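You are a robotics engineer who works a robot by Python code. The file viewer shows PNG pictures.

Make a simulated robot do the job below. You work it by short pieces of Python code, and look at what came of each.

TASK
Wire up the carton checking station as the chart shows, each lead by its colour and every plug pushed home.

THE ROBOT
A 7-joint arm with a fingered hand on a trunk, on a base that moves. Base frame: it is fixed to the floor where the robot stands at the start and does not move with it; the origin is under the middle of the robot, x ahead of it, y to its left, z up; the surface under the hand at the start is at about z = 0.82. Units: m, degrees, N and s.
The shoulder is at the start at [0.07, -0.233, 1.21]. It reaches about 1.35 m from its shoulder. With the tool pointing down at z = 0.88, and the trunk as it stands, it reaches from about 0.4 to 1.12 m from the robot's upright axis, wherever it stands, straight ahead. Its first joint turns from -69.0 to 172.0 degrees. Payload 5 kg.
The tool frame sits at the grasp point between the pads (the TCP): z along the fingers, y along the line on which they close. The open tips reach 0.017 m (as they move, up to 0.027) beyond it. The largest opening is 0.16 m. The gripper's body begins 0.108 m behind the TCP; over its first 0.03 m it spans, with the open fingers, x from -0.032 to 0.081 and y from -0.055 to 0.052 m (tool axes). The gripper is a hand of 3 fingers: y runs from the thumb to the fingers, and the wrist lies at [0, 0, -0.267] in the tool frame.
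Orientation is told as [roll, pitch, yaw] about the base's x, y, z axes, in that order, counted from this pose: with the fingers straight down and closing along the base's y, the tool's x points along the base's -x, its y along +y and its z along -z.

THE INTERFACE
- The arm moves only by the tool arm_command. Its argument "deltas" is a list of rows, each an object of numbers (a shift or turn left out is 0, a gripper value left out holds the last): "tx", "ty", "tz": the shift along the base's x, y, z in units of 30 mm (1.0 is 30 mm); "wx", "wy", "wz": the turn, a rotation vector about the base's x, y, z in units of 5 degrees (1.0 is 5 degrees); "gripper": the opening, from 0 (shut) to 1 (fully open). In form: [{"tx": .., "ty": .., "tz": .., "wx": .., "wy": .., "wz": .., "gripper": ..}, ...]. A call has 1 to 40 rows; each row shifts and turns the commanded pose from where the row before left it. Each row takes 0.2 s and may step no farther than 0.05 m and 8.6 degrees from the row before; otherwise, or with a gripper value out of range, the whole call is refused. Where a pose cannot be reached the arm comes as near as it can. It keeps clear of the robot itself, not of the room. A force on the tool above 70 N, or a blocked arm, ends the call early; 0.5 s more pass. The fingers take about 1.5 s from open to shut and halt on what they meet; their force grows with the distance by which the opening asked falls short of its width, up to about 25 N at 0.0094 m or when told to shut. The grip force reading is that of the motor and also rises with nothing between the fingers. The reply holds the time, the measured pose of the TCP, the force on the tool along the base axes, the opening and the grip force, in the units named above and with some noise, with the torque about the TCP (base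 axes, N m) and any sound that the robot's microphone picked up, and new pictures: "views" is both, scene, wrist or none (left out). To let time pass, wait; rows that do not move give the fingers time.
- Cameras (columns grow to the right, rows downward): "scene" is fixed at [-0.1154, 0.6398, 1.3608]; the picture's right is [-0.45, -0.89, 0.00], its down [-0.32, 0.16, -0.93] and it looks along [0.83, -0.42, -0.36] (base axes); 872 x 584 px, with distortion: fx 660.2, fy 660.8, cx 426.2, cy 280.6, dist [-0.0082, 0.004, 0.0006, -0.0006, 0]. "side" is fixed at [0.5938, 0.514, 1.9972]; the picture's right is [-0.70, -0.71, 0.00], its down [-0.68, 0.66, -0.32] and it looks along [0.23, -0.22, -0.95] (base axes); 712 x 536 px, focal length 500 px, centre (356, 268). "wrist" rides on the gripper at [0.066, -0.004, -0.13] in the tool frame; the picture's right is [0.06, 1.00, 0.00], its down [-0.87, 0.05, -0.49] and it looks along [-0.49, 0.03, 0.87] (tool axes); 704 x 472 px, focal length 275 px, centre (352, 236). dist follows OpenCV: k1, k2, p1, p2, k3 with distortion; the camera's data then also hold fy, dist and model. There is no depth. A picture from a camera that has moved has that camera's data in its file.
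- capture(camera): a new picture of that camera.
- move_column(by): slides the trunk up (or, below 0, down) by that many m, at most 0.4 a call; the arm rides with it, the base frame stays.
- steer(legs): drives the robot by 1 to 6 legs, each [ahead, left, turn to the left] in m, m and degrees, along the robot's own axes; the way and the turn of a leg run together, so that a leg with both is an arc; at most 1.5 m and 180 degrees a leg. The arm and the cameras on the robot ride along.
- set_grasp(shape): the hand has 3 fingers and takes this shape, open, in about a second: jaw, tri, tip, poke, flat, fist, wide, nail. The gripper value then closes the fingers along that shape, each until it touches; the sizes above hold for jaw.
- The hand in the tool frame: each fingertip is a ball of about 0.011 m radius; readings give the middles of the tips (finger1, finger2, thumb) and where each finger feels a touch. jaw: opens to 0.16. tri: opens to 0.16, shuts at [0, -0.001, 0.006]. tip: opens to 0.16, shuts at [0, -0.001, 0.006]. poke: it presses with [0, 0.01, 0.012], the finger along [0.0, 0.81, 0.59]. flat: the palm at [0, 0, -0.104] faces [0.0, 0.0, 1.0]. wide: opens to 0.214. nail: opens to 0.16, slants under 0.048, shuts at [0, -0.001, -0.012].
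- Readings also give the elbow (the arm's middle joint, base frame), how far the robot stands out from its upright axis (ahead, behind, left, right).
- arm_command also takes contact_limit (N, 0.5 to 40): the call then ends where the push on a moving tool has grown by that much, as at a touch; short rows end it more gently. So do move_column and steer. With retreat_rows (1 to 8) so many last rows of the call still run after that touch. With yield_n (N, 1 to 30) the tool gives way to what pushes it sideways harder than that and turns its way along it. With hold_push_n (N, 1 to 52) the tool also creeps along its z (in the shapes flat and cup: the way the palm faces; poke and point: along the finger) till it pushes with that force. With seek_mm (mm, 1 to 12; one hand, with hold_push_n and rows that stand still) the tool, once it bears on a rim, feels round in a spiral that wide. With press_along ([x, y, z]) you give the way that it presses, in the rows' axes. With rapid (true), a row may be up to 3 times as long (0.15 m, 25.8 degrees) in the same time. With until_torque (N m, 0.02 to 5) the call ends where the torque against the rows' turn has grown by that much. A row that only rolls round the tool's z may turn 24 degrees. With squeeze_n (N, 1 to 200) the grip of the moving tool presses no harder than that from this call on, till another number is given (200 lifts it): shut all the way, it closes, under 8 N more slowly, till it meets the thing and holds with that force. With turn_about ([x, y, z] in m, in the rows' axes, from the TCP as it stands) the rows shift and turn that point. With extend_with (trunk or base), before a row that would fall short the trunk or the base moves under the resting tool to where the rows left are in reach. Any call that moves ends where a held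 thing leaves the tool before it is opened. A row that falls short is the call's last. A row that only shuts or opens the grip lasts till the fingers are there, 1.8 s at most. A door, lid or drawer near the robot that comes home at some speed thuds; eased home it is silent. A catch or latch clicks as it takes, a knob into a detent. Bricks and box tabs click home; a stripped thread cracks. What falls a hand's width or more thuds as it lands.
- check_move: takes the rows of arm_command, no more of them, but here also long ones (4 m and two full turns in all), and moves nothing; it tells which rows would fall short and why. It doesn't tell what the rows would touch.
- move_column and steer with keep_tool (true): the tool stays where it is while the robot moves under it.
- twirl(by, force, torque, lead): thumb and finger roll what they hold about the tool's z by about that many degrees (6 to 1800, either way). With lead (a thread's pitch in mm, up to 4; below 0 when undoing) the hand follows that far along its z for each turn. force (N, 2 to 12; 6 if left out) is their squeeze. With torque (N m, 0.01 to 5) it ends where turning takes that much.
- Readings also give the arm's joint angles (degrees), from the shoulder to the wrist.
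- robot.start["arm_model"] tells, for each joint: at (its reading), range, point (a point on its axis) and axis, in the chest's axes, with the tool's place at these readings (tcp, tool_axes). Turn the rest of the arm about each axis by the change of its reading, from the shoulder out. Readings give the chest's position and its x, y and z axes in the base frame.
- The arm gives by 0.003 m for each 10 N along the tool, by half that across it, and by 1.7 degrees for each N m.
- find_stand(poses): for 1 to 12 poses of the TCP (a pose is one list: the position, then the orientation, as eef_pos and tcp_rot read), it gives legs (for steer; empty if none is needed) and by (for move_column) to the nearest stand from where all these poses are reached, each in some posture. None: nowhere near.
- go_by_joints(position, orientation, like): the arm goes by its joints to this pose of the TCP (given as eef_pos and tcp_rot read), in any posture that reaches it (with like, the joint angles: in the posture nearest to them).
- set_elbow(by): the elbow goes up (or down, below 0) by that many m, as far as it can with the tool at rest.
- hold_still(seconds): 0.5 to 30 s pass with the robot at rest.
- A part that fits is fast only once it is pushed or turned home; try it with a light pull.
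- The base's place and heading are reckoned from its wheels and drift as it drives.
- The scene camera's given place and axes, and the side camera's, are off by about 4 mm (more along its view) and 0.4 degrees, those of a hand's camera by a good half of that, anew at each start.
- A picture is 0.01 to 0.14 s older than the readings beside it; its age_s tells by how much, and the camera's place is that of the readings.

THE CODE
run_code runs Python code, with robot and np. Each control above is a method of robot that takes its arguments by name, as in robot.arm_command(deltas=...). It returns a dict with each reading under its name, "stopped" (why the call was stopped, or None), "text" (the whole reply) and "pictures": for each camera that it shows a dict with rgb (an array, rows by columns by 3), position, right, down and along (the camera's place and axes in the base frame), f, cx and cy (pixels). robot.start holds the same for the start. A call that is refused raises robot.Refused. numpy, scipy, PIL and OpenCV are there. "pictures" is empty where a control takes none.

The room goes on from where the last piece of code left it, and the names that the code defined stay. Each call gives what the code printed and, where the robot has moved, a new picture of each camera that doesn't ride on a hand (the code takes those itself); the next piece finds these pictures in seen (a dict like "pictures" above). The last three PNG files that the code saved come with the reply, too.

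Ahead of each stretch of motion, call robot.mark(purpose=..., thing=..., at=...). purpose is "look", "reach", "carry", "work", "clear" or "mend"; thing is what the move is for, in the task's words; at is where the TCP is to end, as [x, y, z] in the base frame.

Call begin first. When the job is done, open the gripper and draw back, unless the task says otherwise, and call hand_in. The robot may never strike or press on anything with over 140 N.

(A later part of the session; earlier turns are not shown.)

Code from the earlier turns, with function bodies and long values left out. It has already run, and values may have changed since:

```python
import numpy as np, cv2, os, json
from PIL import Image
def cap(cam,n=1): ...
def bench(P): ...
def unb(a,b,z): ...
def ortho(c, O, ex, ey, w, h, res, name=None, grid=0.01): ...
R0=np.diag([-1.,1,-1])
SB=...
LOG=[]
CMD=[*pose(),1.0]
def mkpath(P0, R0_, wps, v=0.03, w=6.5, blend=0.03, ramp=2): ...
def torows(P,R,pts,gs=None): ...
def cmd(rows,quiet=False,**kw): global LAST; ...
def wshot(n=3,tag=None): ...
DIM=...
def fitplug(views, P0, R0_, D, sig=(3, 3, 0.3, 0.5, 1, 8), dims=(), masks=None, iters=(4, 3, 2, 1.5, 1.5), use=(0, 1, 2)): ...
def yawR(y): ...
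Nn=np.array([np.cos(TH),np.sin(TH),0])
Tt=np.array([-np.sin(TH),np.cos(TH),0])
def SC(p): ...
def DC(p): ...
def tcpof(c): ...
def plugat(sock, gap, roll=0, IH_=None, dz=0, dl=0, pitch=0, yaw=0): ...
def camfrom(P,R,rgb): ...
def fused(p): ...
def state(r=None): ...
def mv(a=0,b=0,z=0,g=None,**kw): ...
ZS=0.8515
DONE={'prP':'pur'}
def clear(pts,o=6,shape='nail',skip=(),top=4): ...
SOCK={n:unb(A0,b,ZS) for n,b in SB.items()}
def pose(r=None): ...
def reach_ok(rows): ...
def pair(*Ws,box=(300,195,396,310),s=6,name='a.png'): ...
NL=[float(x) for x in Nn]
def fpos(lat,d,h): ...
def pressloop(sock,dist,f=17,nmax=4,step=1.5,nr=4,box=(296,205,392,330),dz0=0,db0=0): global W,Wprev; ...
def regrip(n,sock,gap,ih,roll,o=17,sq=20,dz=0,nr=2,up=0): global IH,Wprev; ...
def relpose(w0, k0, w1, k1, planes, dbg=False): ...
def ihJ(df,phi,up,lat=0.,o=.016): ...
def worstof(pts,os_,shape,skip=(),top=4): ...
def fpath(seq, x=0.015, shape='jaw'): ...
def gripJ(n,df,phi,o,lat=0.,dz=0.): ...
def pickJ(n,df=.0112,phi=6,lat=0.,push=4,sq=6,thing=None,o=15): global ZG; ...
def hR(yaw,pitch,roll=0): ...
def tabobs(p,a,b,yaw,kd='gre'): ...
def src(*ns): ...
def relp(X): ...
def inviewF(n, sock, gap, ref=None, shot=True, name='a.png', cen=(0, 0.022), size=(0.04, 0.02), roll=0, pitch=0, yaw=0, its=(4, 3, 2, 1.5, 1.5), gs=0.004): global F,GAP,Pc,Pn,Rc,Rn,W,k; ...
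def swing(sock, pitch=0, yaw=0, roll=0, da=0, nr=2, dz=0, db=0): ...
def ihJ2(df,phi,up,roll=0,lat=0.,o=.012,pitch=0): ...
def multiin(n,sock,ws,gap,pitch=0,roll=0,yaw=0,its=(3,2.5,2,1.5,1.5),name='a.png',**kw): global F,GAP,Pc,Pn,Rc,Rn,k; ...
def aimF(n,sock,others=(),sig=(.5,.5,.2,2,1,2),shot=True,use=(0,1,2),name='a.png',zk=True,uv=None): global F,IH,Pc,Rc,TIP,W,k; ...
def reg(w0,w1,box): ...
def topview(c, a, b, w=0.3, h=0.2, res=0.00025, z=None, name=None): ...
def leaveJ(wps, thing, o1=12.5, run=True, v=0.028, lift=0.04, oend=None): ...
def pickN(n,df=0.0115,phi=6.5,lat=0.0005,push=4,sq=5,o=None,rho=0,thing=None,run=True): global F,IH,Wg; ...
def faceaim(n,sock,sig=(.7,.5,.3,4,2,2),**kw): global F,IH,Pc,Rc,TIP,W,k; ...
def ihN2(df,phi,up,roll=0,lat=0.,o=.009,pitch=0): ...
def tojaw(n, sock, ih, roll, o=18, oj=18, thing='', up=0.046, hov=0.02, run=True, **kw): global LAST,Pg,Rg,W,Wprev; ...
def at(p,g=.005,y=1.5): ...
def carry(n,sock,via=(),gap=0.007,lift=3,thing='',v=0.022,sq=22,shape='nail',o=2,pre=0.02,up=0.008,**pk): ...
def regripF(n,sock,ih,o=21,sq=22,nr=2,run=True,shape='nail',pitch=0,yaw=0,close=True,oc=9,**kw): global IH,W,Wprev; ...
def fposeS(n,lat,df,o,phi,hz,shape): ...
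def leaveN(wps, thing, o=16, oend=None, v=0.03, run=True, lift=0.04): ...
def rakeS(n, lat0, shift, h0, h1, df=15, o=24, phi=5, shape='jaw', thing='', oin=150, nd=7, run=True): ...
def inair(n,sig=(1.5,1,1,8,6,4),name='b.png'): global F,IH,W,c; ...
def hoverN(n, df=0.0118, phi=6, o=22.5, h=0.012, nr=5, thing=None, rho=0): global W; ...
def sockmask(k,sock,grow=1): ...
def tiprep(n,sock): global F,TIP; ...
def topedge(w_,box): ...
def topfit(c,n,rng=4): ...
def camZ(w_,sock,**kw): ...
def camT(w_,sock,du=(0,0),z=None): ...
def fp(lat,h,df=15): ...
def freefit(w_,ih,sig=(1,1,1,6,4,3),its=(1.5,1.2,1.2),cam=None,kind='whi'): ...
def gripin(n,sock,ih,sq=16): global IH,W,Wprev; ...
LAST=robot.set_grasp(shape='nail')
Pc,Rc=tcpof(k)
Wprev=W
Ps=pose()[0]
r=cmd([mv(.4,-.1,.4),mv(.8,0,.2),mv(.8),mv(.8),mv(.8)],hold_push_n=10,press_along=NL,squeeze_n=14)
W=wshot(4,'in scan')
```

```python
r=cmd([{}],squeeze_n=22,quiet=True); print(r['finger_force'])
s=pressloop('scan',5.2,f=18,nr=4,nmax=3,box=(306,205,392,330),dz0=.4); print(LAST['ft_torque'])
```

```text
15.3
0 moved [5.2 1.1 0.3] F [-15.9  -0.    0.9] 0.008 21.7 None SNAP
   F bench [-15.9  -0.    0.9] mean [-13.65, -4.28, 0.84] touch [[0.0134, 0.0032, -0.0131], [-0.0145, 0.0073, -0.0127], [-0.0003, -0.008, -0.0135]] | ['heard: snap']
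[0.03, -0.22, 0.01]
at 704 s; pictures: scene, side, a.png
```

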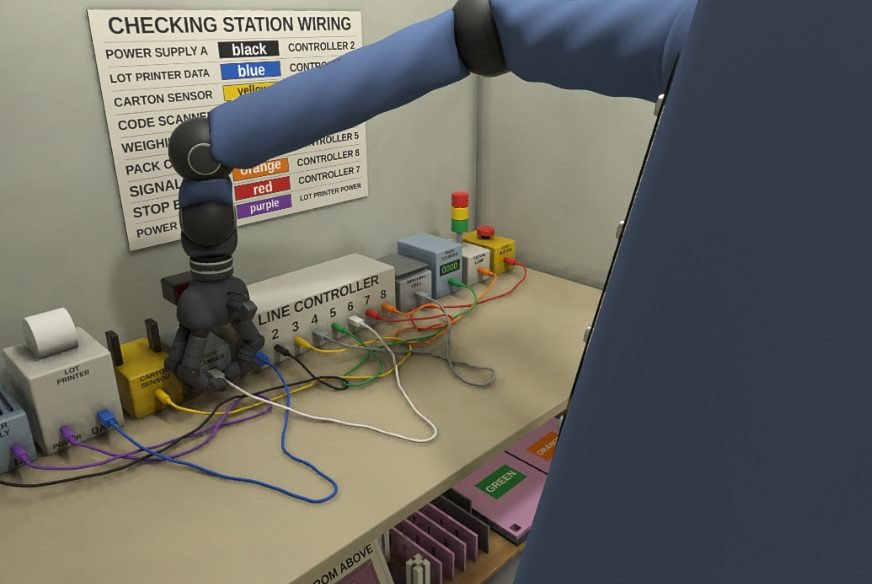

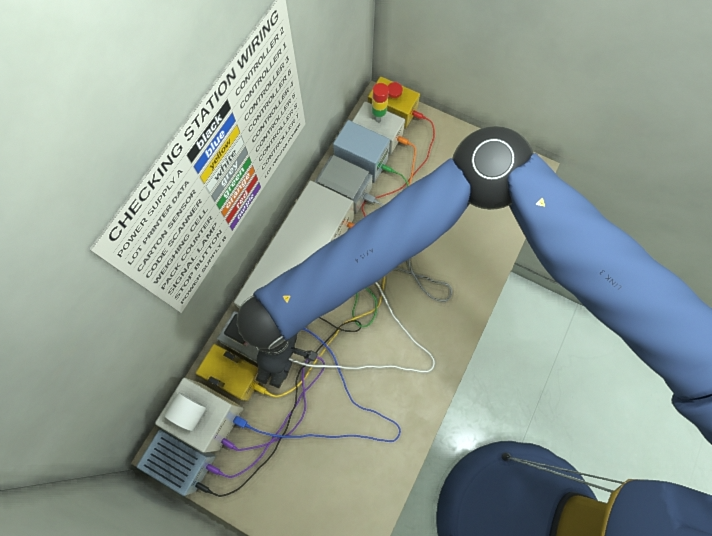

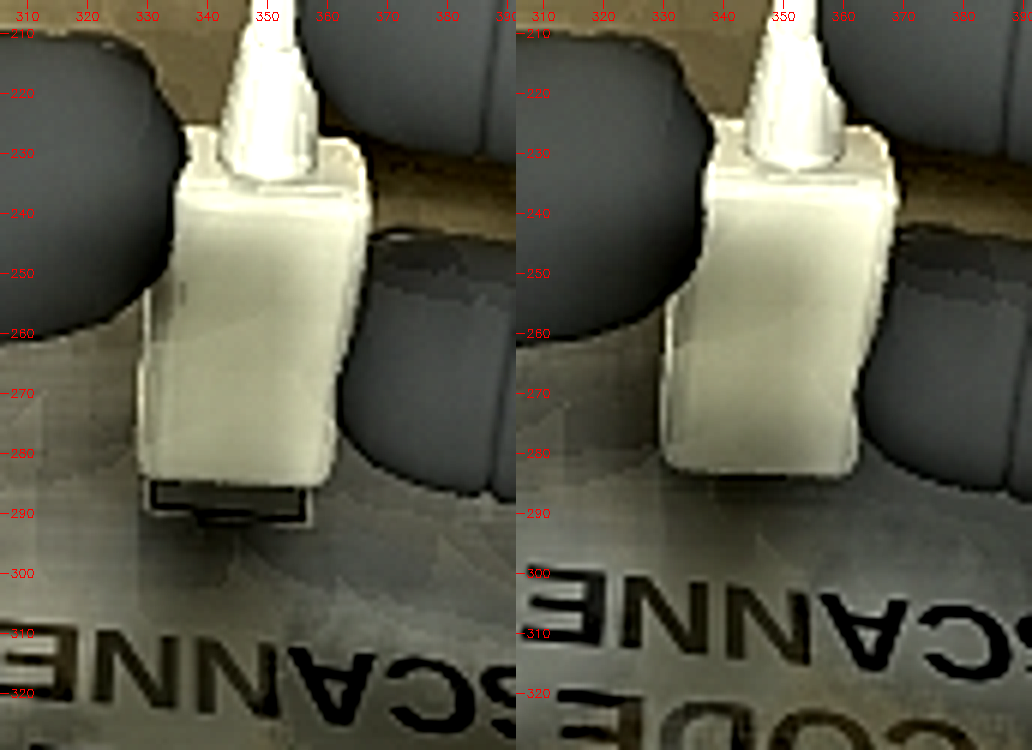

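```python
DONE['scan']='whi'
multiin('whiB','scan',[W],.0005,its=(2,1.5,1.2,1.2),name='b.png',) if 0 else None
got=set()
for i,(rows,kw,r_) in enumerate(LOG):
    h=[l for l in r_['text'].split('\n') if 'heard' in l]
    if h:
        B=bench(np.array(r_['eef_pos'])); s_=min(SB,key=lambda s:abs(SB[s]-B[1])); got.add(s_); print(i,h,s_,B.round(4),bench(np.array(r_['wrist_force'],float)).round(1))
print('no snap logged:',[s for s in SB if s not in got])
for i,(rows,kw,r_) in enumerate(LOG):
    B=bench(np.array(r_['eef_pos']))
    if abs(B[1]-SB['c3'])<.015 and B[0]>.9: print(i,len(rows),{k_:v for k_,v in kw.items() if k_!='press_along'},B.round(4),bench(np.array(r_['wrist_force'],float)).round(1),r_['opening'],r_['finger_force'],r_['stopped'])
```

```text
32 ['heard: snap'] prP [0.9339 0.4521 0.8403] [-17.4   0.2   0.5]
44 ['heard: snap'] psB [0.9439 0.5104 0.8451] [-17.7   0.4   1.7]
63 ['heard: snap'] c3 [0.9382 0.0737 0.8409] [-9.8  1.3  0.6]
76 ['heard: snap'] carton [0.9406 0.3207 0.8418] [-16.7  -0.5   0.4]
92 ['heard: snap'] c8 [ 0.9434 -0.1252  0.8443] [-9.8 -1.6  0.1]
109 ['heard: snap'] c5 [ 0.9413 -0.0041  0.8401] [-17.2   0.5  -0.6]
126 ['heard: snap'] count [ 0.9388 -0.3098  0.8416] [-17.6   0.5   1.9]
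143 ['heard: snap'] stop [ 0.9437 -0.4963  0.8433] [-15.9  -0.    1.5]
158 ['heard: snap'] c7 [ 0.9421 -0.0887  0.8429] [-15.9  -0.1   3. ]
175 ['heard: snap'] lamp [ 0.9416 -0.4061  0.8432] [-17.2   1.2   2.6]
216 ['heard: snap'] c4 [0.9446 0.0344 0.8597] [-16.1   0.1   1.3]
233 ['heard: snap'] weigh [ 0.9431 -0.2132  0.8395] [-16.9  -0.5   1.6]
258 ['heard: snap'] psA [0.9446 0.5487 0.8576] [-15.9  -2.3   0.1]
275 ['heard: snap'] c2 [0.944  0.1104 0.8434] [-11.5   0.4   0.8]
306 ['heard: snap'] c1 [0.9445 0.1532 0.8591] [-13.4  -1.4   2. ]
319 ['heard: snap'] prD [0.9441 0.3994 0.8434] [-14.2   0.2   0.6]
344 ['heard: snap'] c6 [ 0.9447 -0.0452  0.8565] [-19.3  -0.8   4.6]
359 ['heard: snap'] scan [0.9434 0.2348 0.8384] [-15.9  -0.    0.9]
no snap logged: []
53 15 {'squeeze_n': 22} [0.9266 0.0748 0.8429] [-0.1 -0.8  0.3] 0.0033 4.6 None
54 1 {} [0.9305 0.0761 0.844 ] [-0.1 -0.4  0.6] 0.0032 5.1 None
55 7 {'contact_limit': 3, 'squeeze_n': 22} [0.9331 0.0751 0.8427] [-1.2  1.1 -0.3] 0.0026 11.9 stopped in row 4: the force on the tool changed by as much as was asked; the commanded pose now lies on the row's line, as far along as the tool got
56 2 {} [0.934  0.0757 0.8433] [-5.6  0.   0.4] 0.0003 21.6 None
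57 3 {} [0.9327 0.0777 0.8487] [ 0.9 -0.3 -0.6] 0.0003 22.0 None
58 1 {} [0.932  0.0759 0.8486] [-0.1 -0.1  1. ] 0.0 22.1 None
59 8 {'contact_limit': 5} [0.9387 0.0753 0.8492] [-3.  -0.3  1.8] 0.0 22.1 stopped in row 7: the force on the tool changed by as much as was asked; the commanded pose now lies on the row's line, as far along as the tool got
60 5 {'hold_push_n': 15} [0.9405 0.0749 0.8495] [-13.4   0.5   0.9] 0.0 22.2 None
61 4 {} [0.9374 0.0735 0.8418] [-0.8 -0.8  0.2] 0.0139 0.1 None
62 6 {'squeeze_n': 20} [0.9317 0.0759 0.8406] [-1.6  0.1  0. ] 0.0024 14.1 None
63 6 {'hold_push_n': 17} [0.9382 0.0737 0.8409] [-9.8  1.3  0.6] 0.002 20.2 None
64 2 {} [0.9387 0.074  0.8407] [0.1 0.6 0.2] 0.0168 0.1 None
at 704 s; pictures: none, as the robot has not moved
```

```python
P,R=pose(); CMD[0],CMD[1]=P,R; unload=-0.24*min(0,bench(np.array(LAST['wrist_force'],float))[0]); u=-R[:,2]; u=u-Nn*(u@Nn); P1=P-Nn*.0008
Rf=yawR(0)@R0; Pm=unb(.865,.225,.955); Pf=unb(.72,.21,1.05)
r0=[mv(-unload),mv(-.8,g=21),{}]
pts=mkpath(P1,R,[(P1+u*.045-.008*Nn,R),(Pm,Rf)],v=.024,w=6,blend=.018); n=len(pts)
gs=[21 if i<4 else 21+(110-21)*min(1,(i-3)/max(1,n-4)) for i in range(n)]
rows=torows(P1,R,pts,[None if (i==0 or gs[i]==gs[i-1]) else g_/160 for i,g_ in enumerate(gs)]); print(n,worstof(pts,gs,'nail'))
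pts2=mkpath(Pm,Rf,[(Pf,Rf)],v=.03,w=6,blend=.018); rows2=torows(Pm,Rf,pts2); rows2[0]['gripper']=1.
assert reach_ok(r0+rows+rows2)
robot.mark(purpose='clear',thing='the wired station',at=Pf.tolist())
r=cmd(r0,quiet=True); state(); print(r['opening'],r['finger_force'])
r=cmd(rows); state(); Wm=wshot(6,'out')
Image.fromarray(Wm['rgb']).resize((1408,944),Image.LANCZOS).save('a.png')
```

```text
9 {'@scan': (3.3, 'th.0.00', 0), 'scan': (6.3, 'f2.0.00', 0), 'ctl': (8.5, 'th.2.00', 0), 'carton': (8.7, 'f2.1.00', 0)}
   F bench [-0.4 -0.3  1.2] mean None touch None | []
0.0207 0.2
t 707.7 pos [0.7587, 0.4774, 0.954] rot [0.4, -0.1, 18.0] F [-0.2, 0.0, 1.1] open 0.1097 grip 0.1 stop None
   err mm [ 5.7  0.8 -1. ] deg [0.4 0.  0.2] q [106.6, 36.0, -116.0, 103.6, -71.1, 9.0, 74.4] elb [ 0.68 -0.14  1.45]
   F bench [-0.2  0.1  1.1] mean None touch None | []
at 708 s; pictures: scene, side, a.png
```

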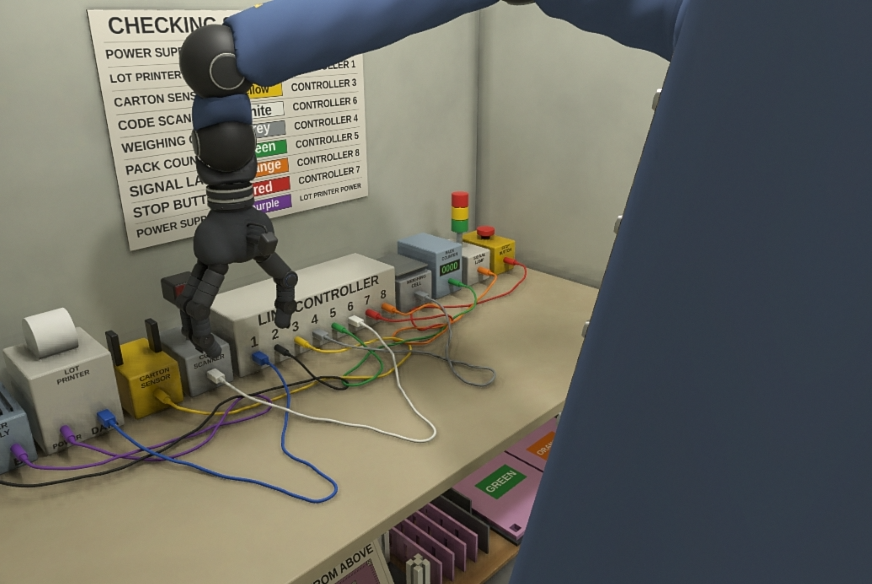

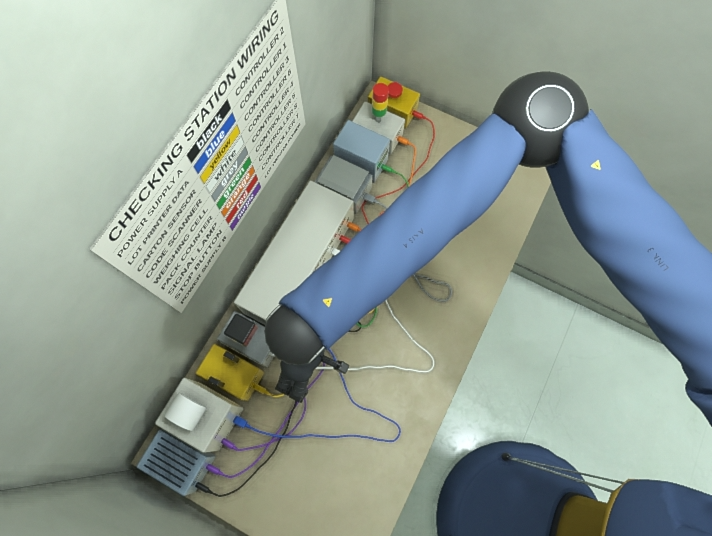

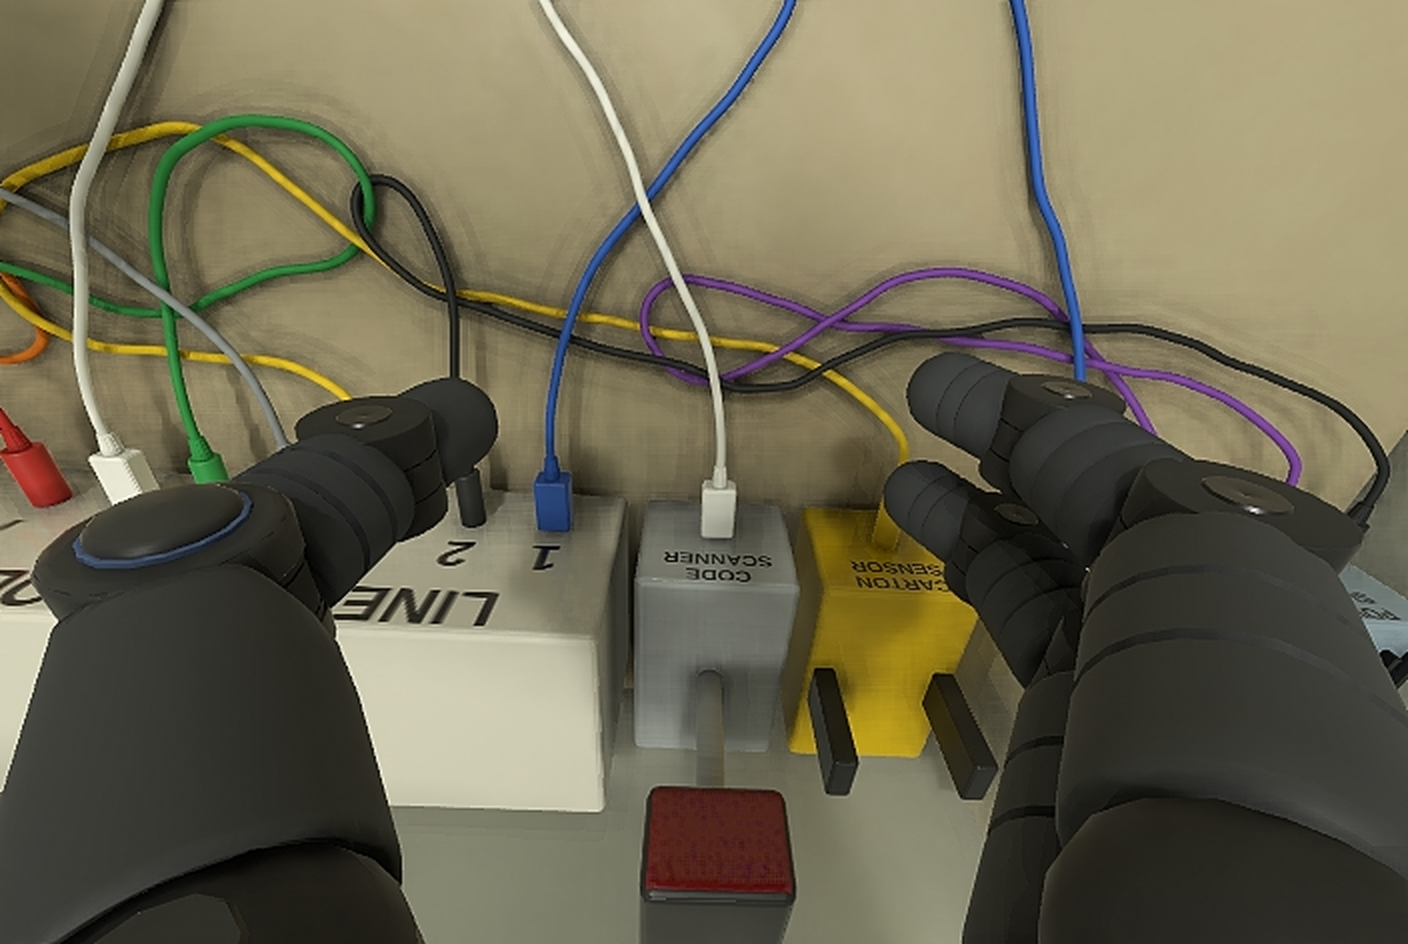

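```python
r=cmd(rows2); state(); We=wshot(8,'end')
cs=SC(cap('scene',12)); cd=DC(cap('side',12))
Image.fromarray(We['rgb']).resize((1408,944),Image.LANCZOS).save('a.png')
im=Image.fromarray(cs.rgb.astype(np.uint8))
a_=im.crop((0,330,290,490)).resize((1450,800),Image.LANCZOS); a_.save('b.png')
b_=im.crop((240,225,540,385)).resize((1500,800),Image.LANCZOS); b_.save('c.png')
```

```text
t 709.7 pos [0.6248, 0.4168, 1.0497] rot [0.4, -0.1, 18.0] F [-0.4, 0.1, 0.0] open 0.1599 grip 0.0 stop None
   err mm [ 4.6 -1.  -0.3] deg [0.4 0.  0.2] q [119.8, 41.1, -117.1, 125.8, -71.7, 13.7, 89.9] elb [ 0.63 -0.2   1.53]
   F bench [-0.4  0.2  0. ] mean None touch None | []
at 710 s; pictures: scene, side, a.png, b.png, c.png
```

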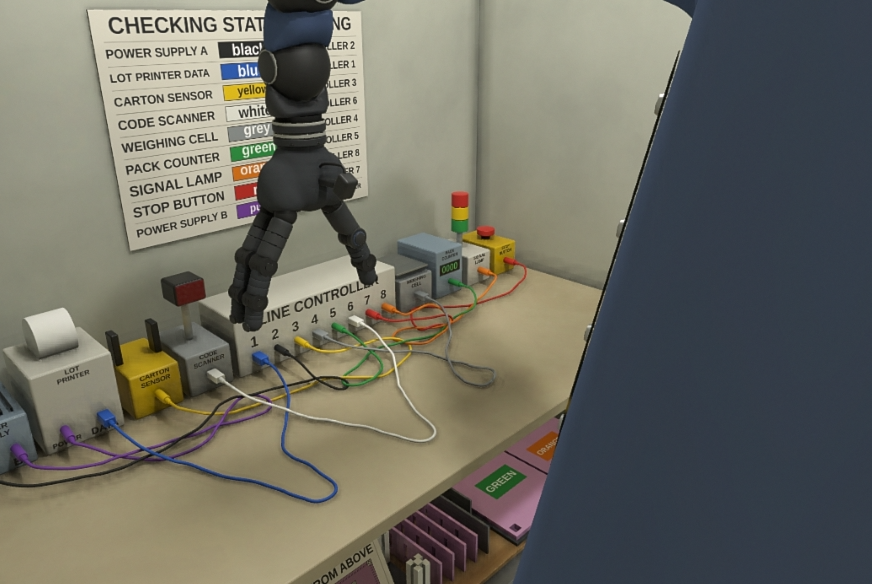

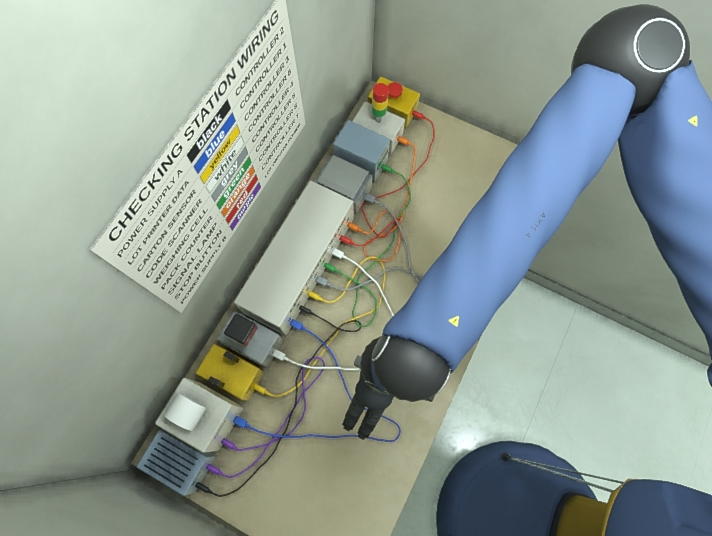

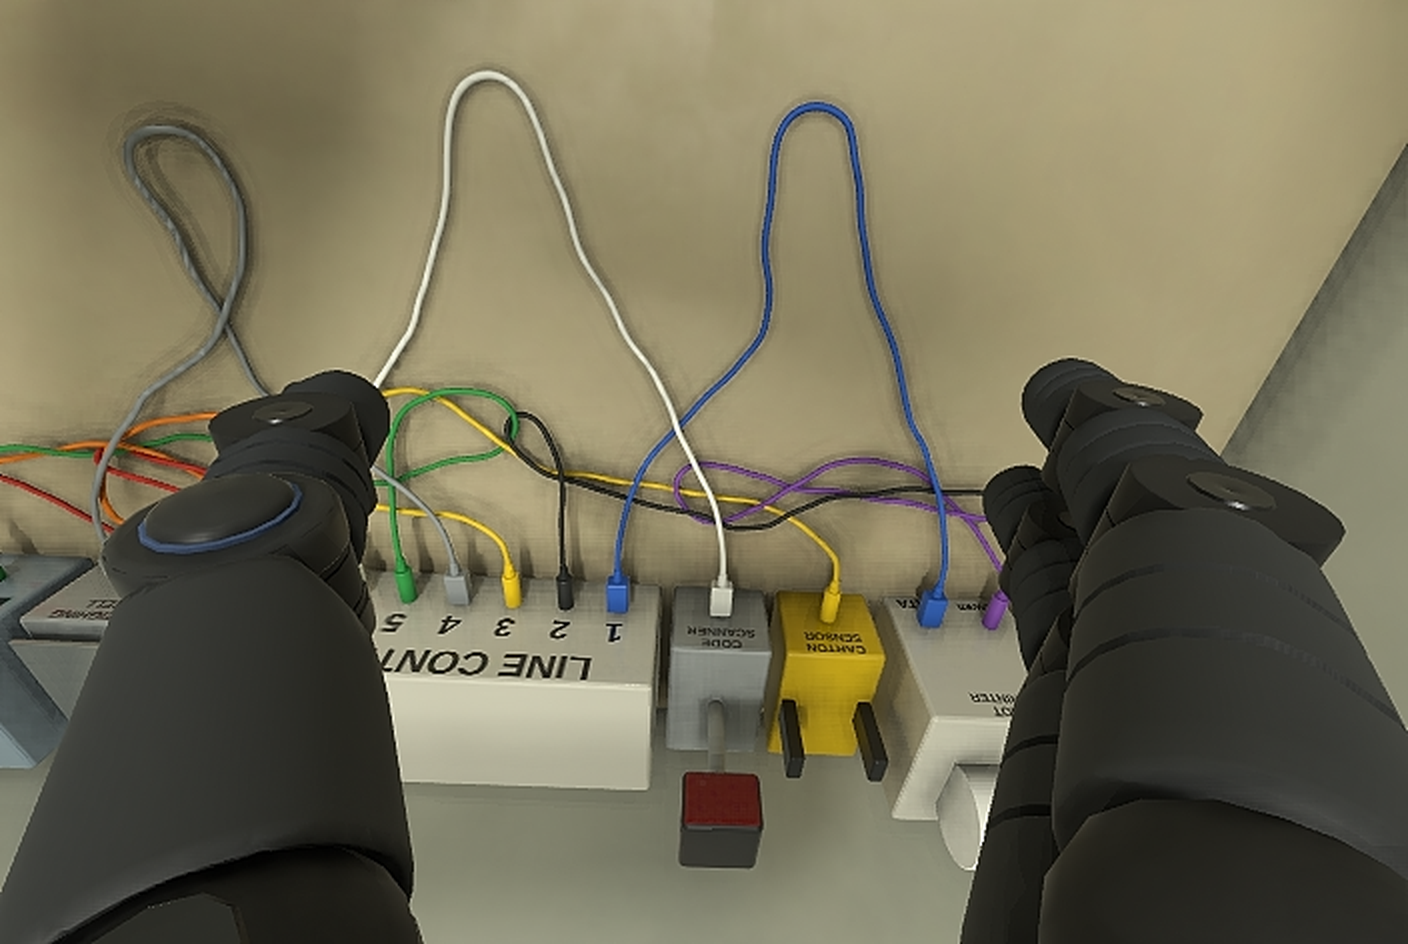

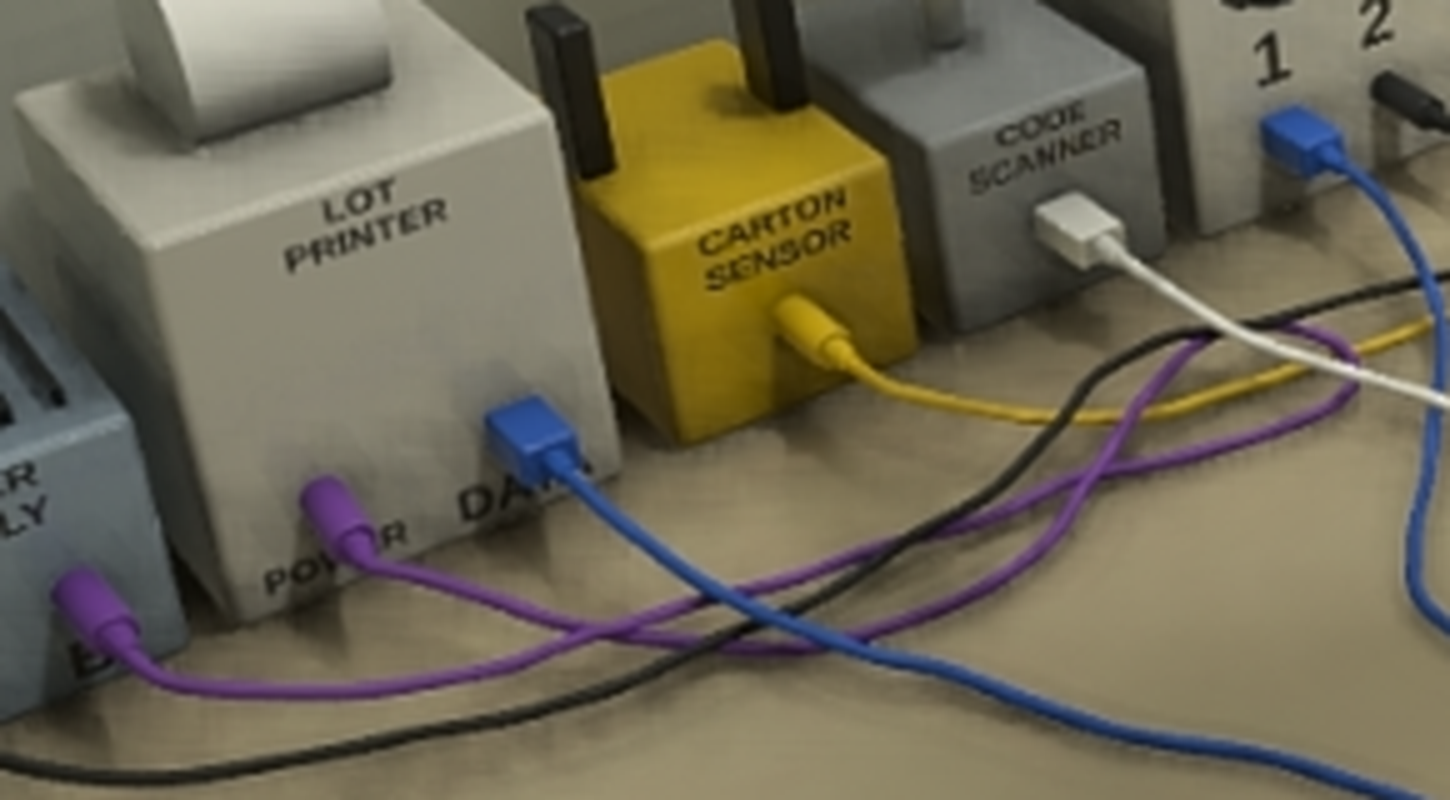

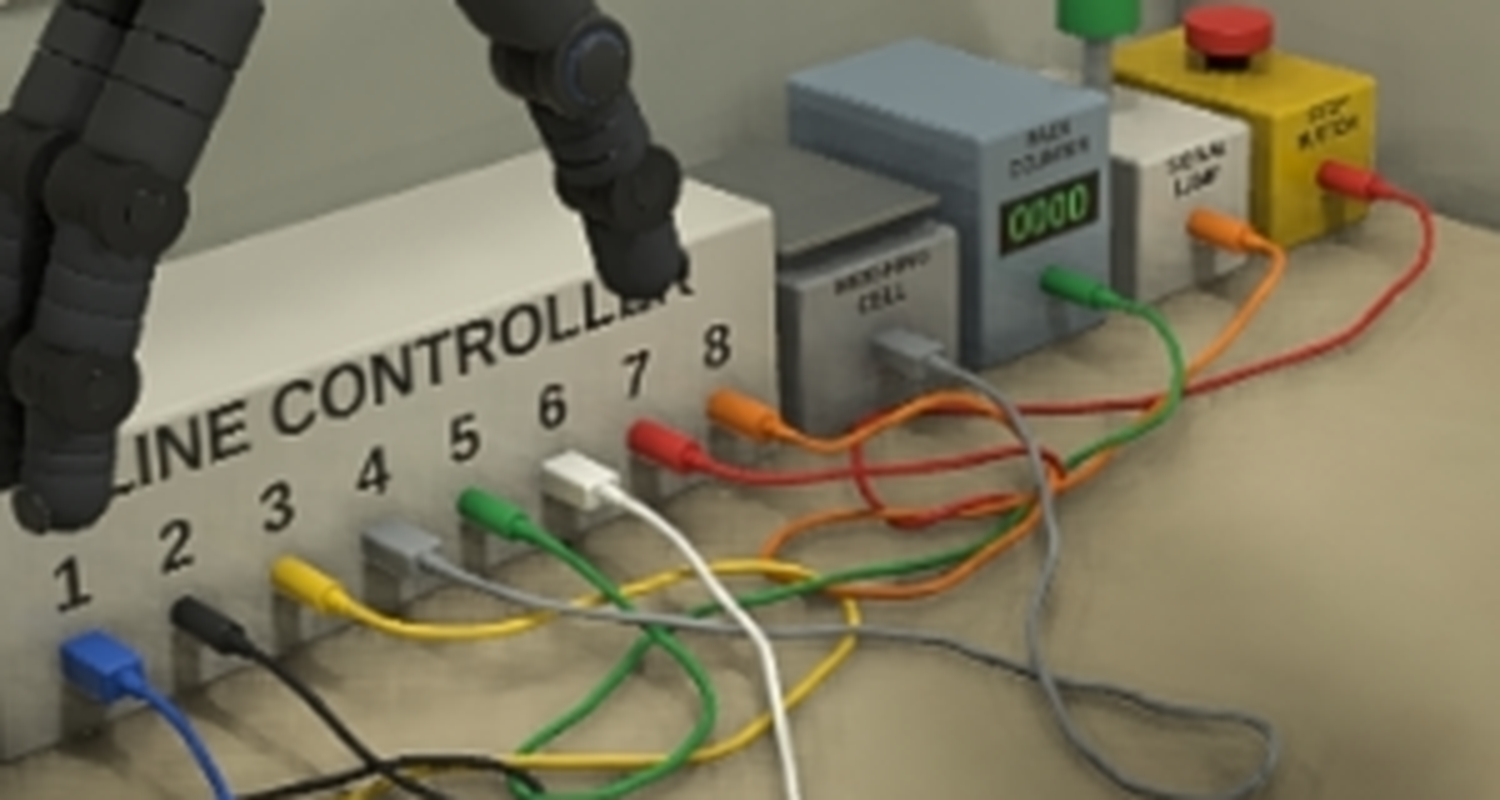

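```python
st=[ortho(cd,unb(.945,b,ZS),-Tt,-Nn,.4,.09,.00028,None,grid=0) for b in (.40,.03,-.34)]
Image.fromarray(np.vstack(st)).save('a.png')
ce=fused(We); ce=camfrom(*tcpof(ce),We['rgb'])
Image.fromarray(np.vstack([ortho(ce,unb(.95,b,ZS),-Tt,-Nn,.28,.08,.0002,None,grid=0) for b in (.36,.09)])).save('b.png')
for s in sorted(SB,key=lambda s:-SB[s]):
    D=DIM[DONE[s]]; out=[]
    for v in (cd,cs):
        uv=v.proj(SOCK[s])
        if not (8<uv[0]<v.rgb.shape[1]-8): out.append(None); continue
        f_=fitplug([v],SOCK[s],yawR(0),D,sig=(3,2,.2,.1,1,2),iters=(2.5,2,1.5),use=(0,2)); out.append((bench(f_['P']-SOCK[s])*1000).round(1)[:2].tolist())
    print(s,DONE[s],out)
```

```text
psA bla [[-0.4, -0.5], None]
psB pur [[-0.2, -1.0], [1.0, -0.9]]
prP pur [[-0.5, 0.6], [0.2, 0.2]]
prD blu [[0.0, 0.3], [1.2, -0.2]]
carton yel [[-1.6, 0.1], [0.6, -0.7]]
scan whi [[-1.8, -0.2], [0.5, -0.8]]
c1 blu [[-0.5, 0.2], [1.2, -0.5]]
c2 bla [[-1.1, 0.2], [1.1, -0.8]]
c3 yel [[-0.6, 0.3], [1.2, -1.3]]
c4 gre [[0.1, 0.3], [0.7, -0.3]]
c5 grn [[-1.0, -0.1], [0.7, -0.5]]
c6 whi [[-2.5, -0.2], [1.3, -0.3]]
c7 red [[-0.8, -0.2], [1.4, -1.4]]
c8 ora [[-0.7, 0.2], [1.7, -1.4]]
weigh gre [[1.0, -0.2], [-4.9, -1.1]]
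count grn [[-1.0, -0.4], [1.8, -1.6]]
lamp ora [[-0.6, 0.4], [1.4, -1.1]]
stop red [[-0.3, 0.2], [1.3, -1.5]]
at 710 s; pictures: a.png, b.png
```

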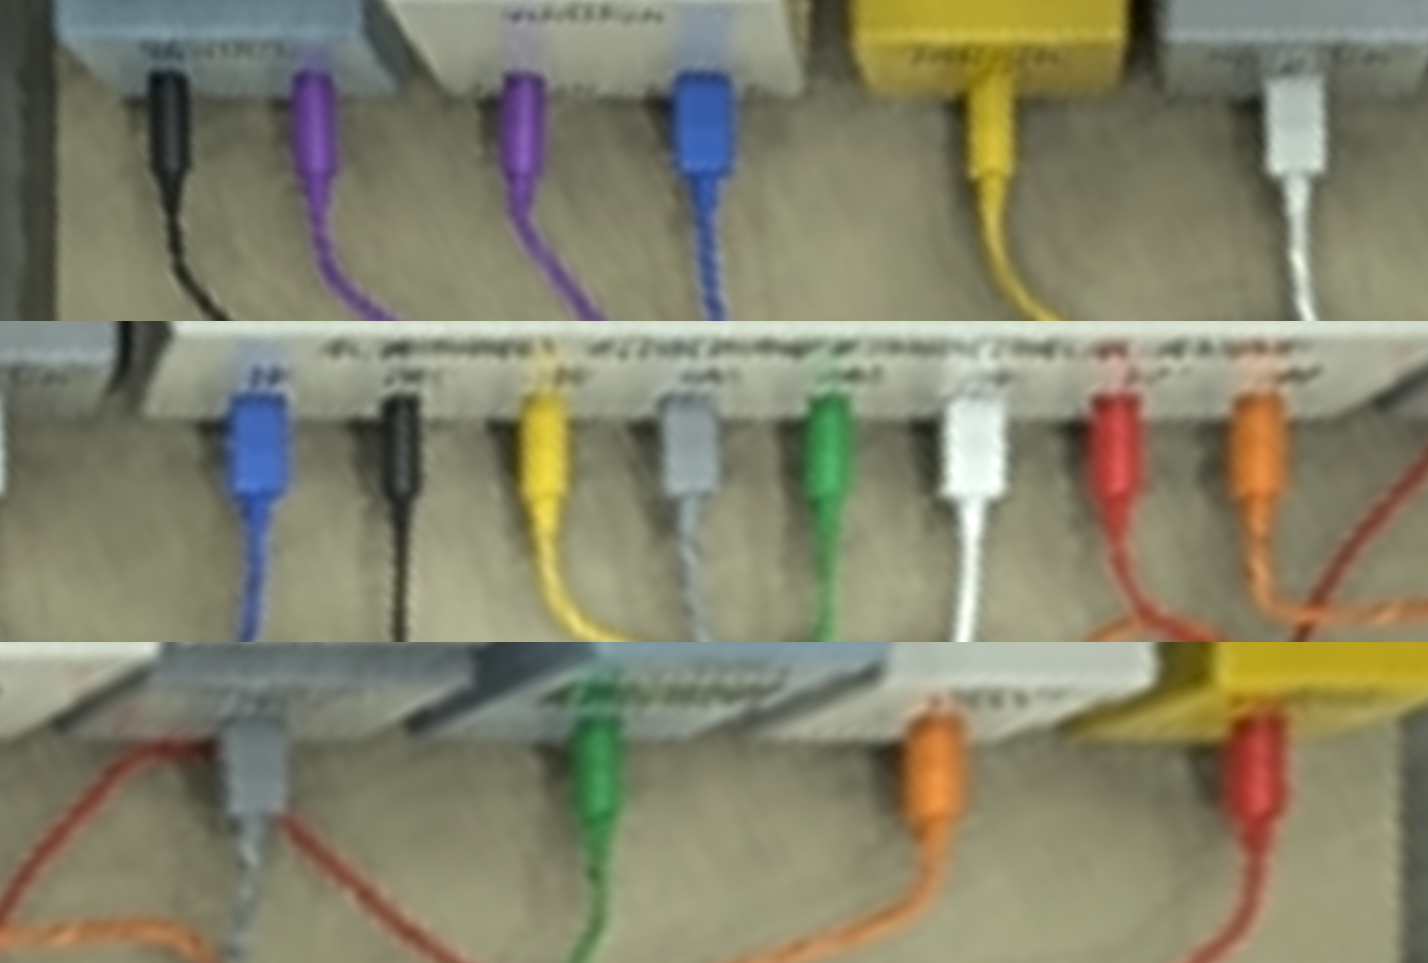

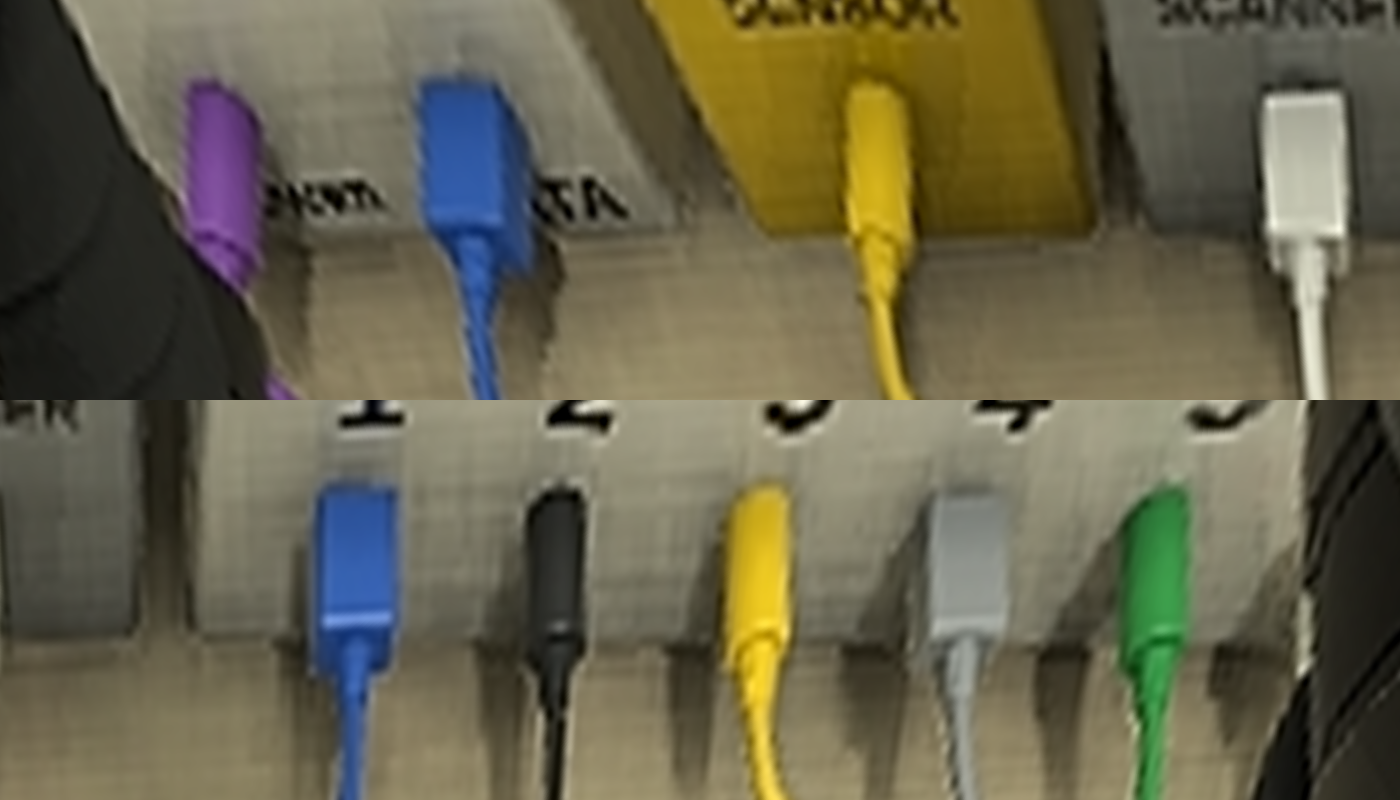

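Request:
hand_in()

```text
Handed in.
```

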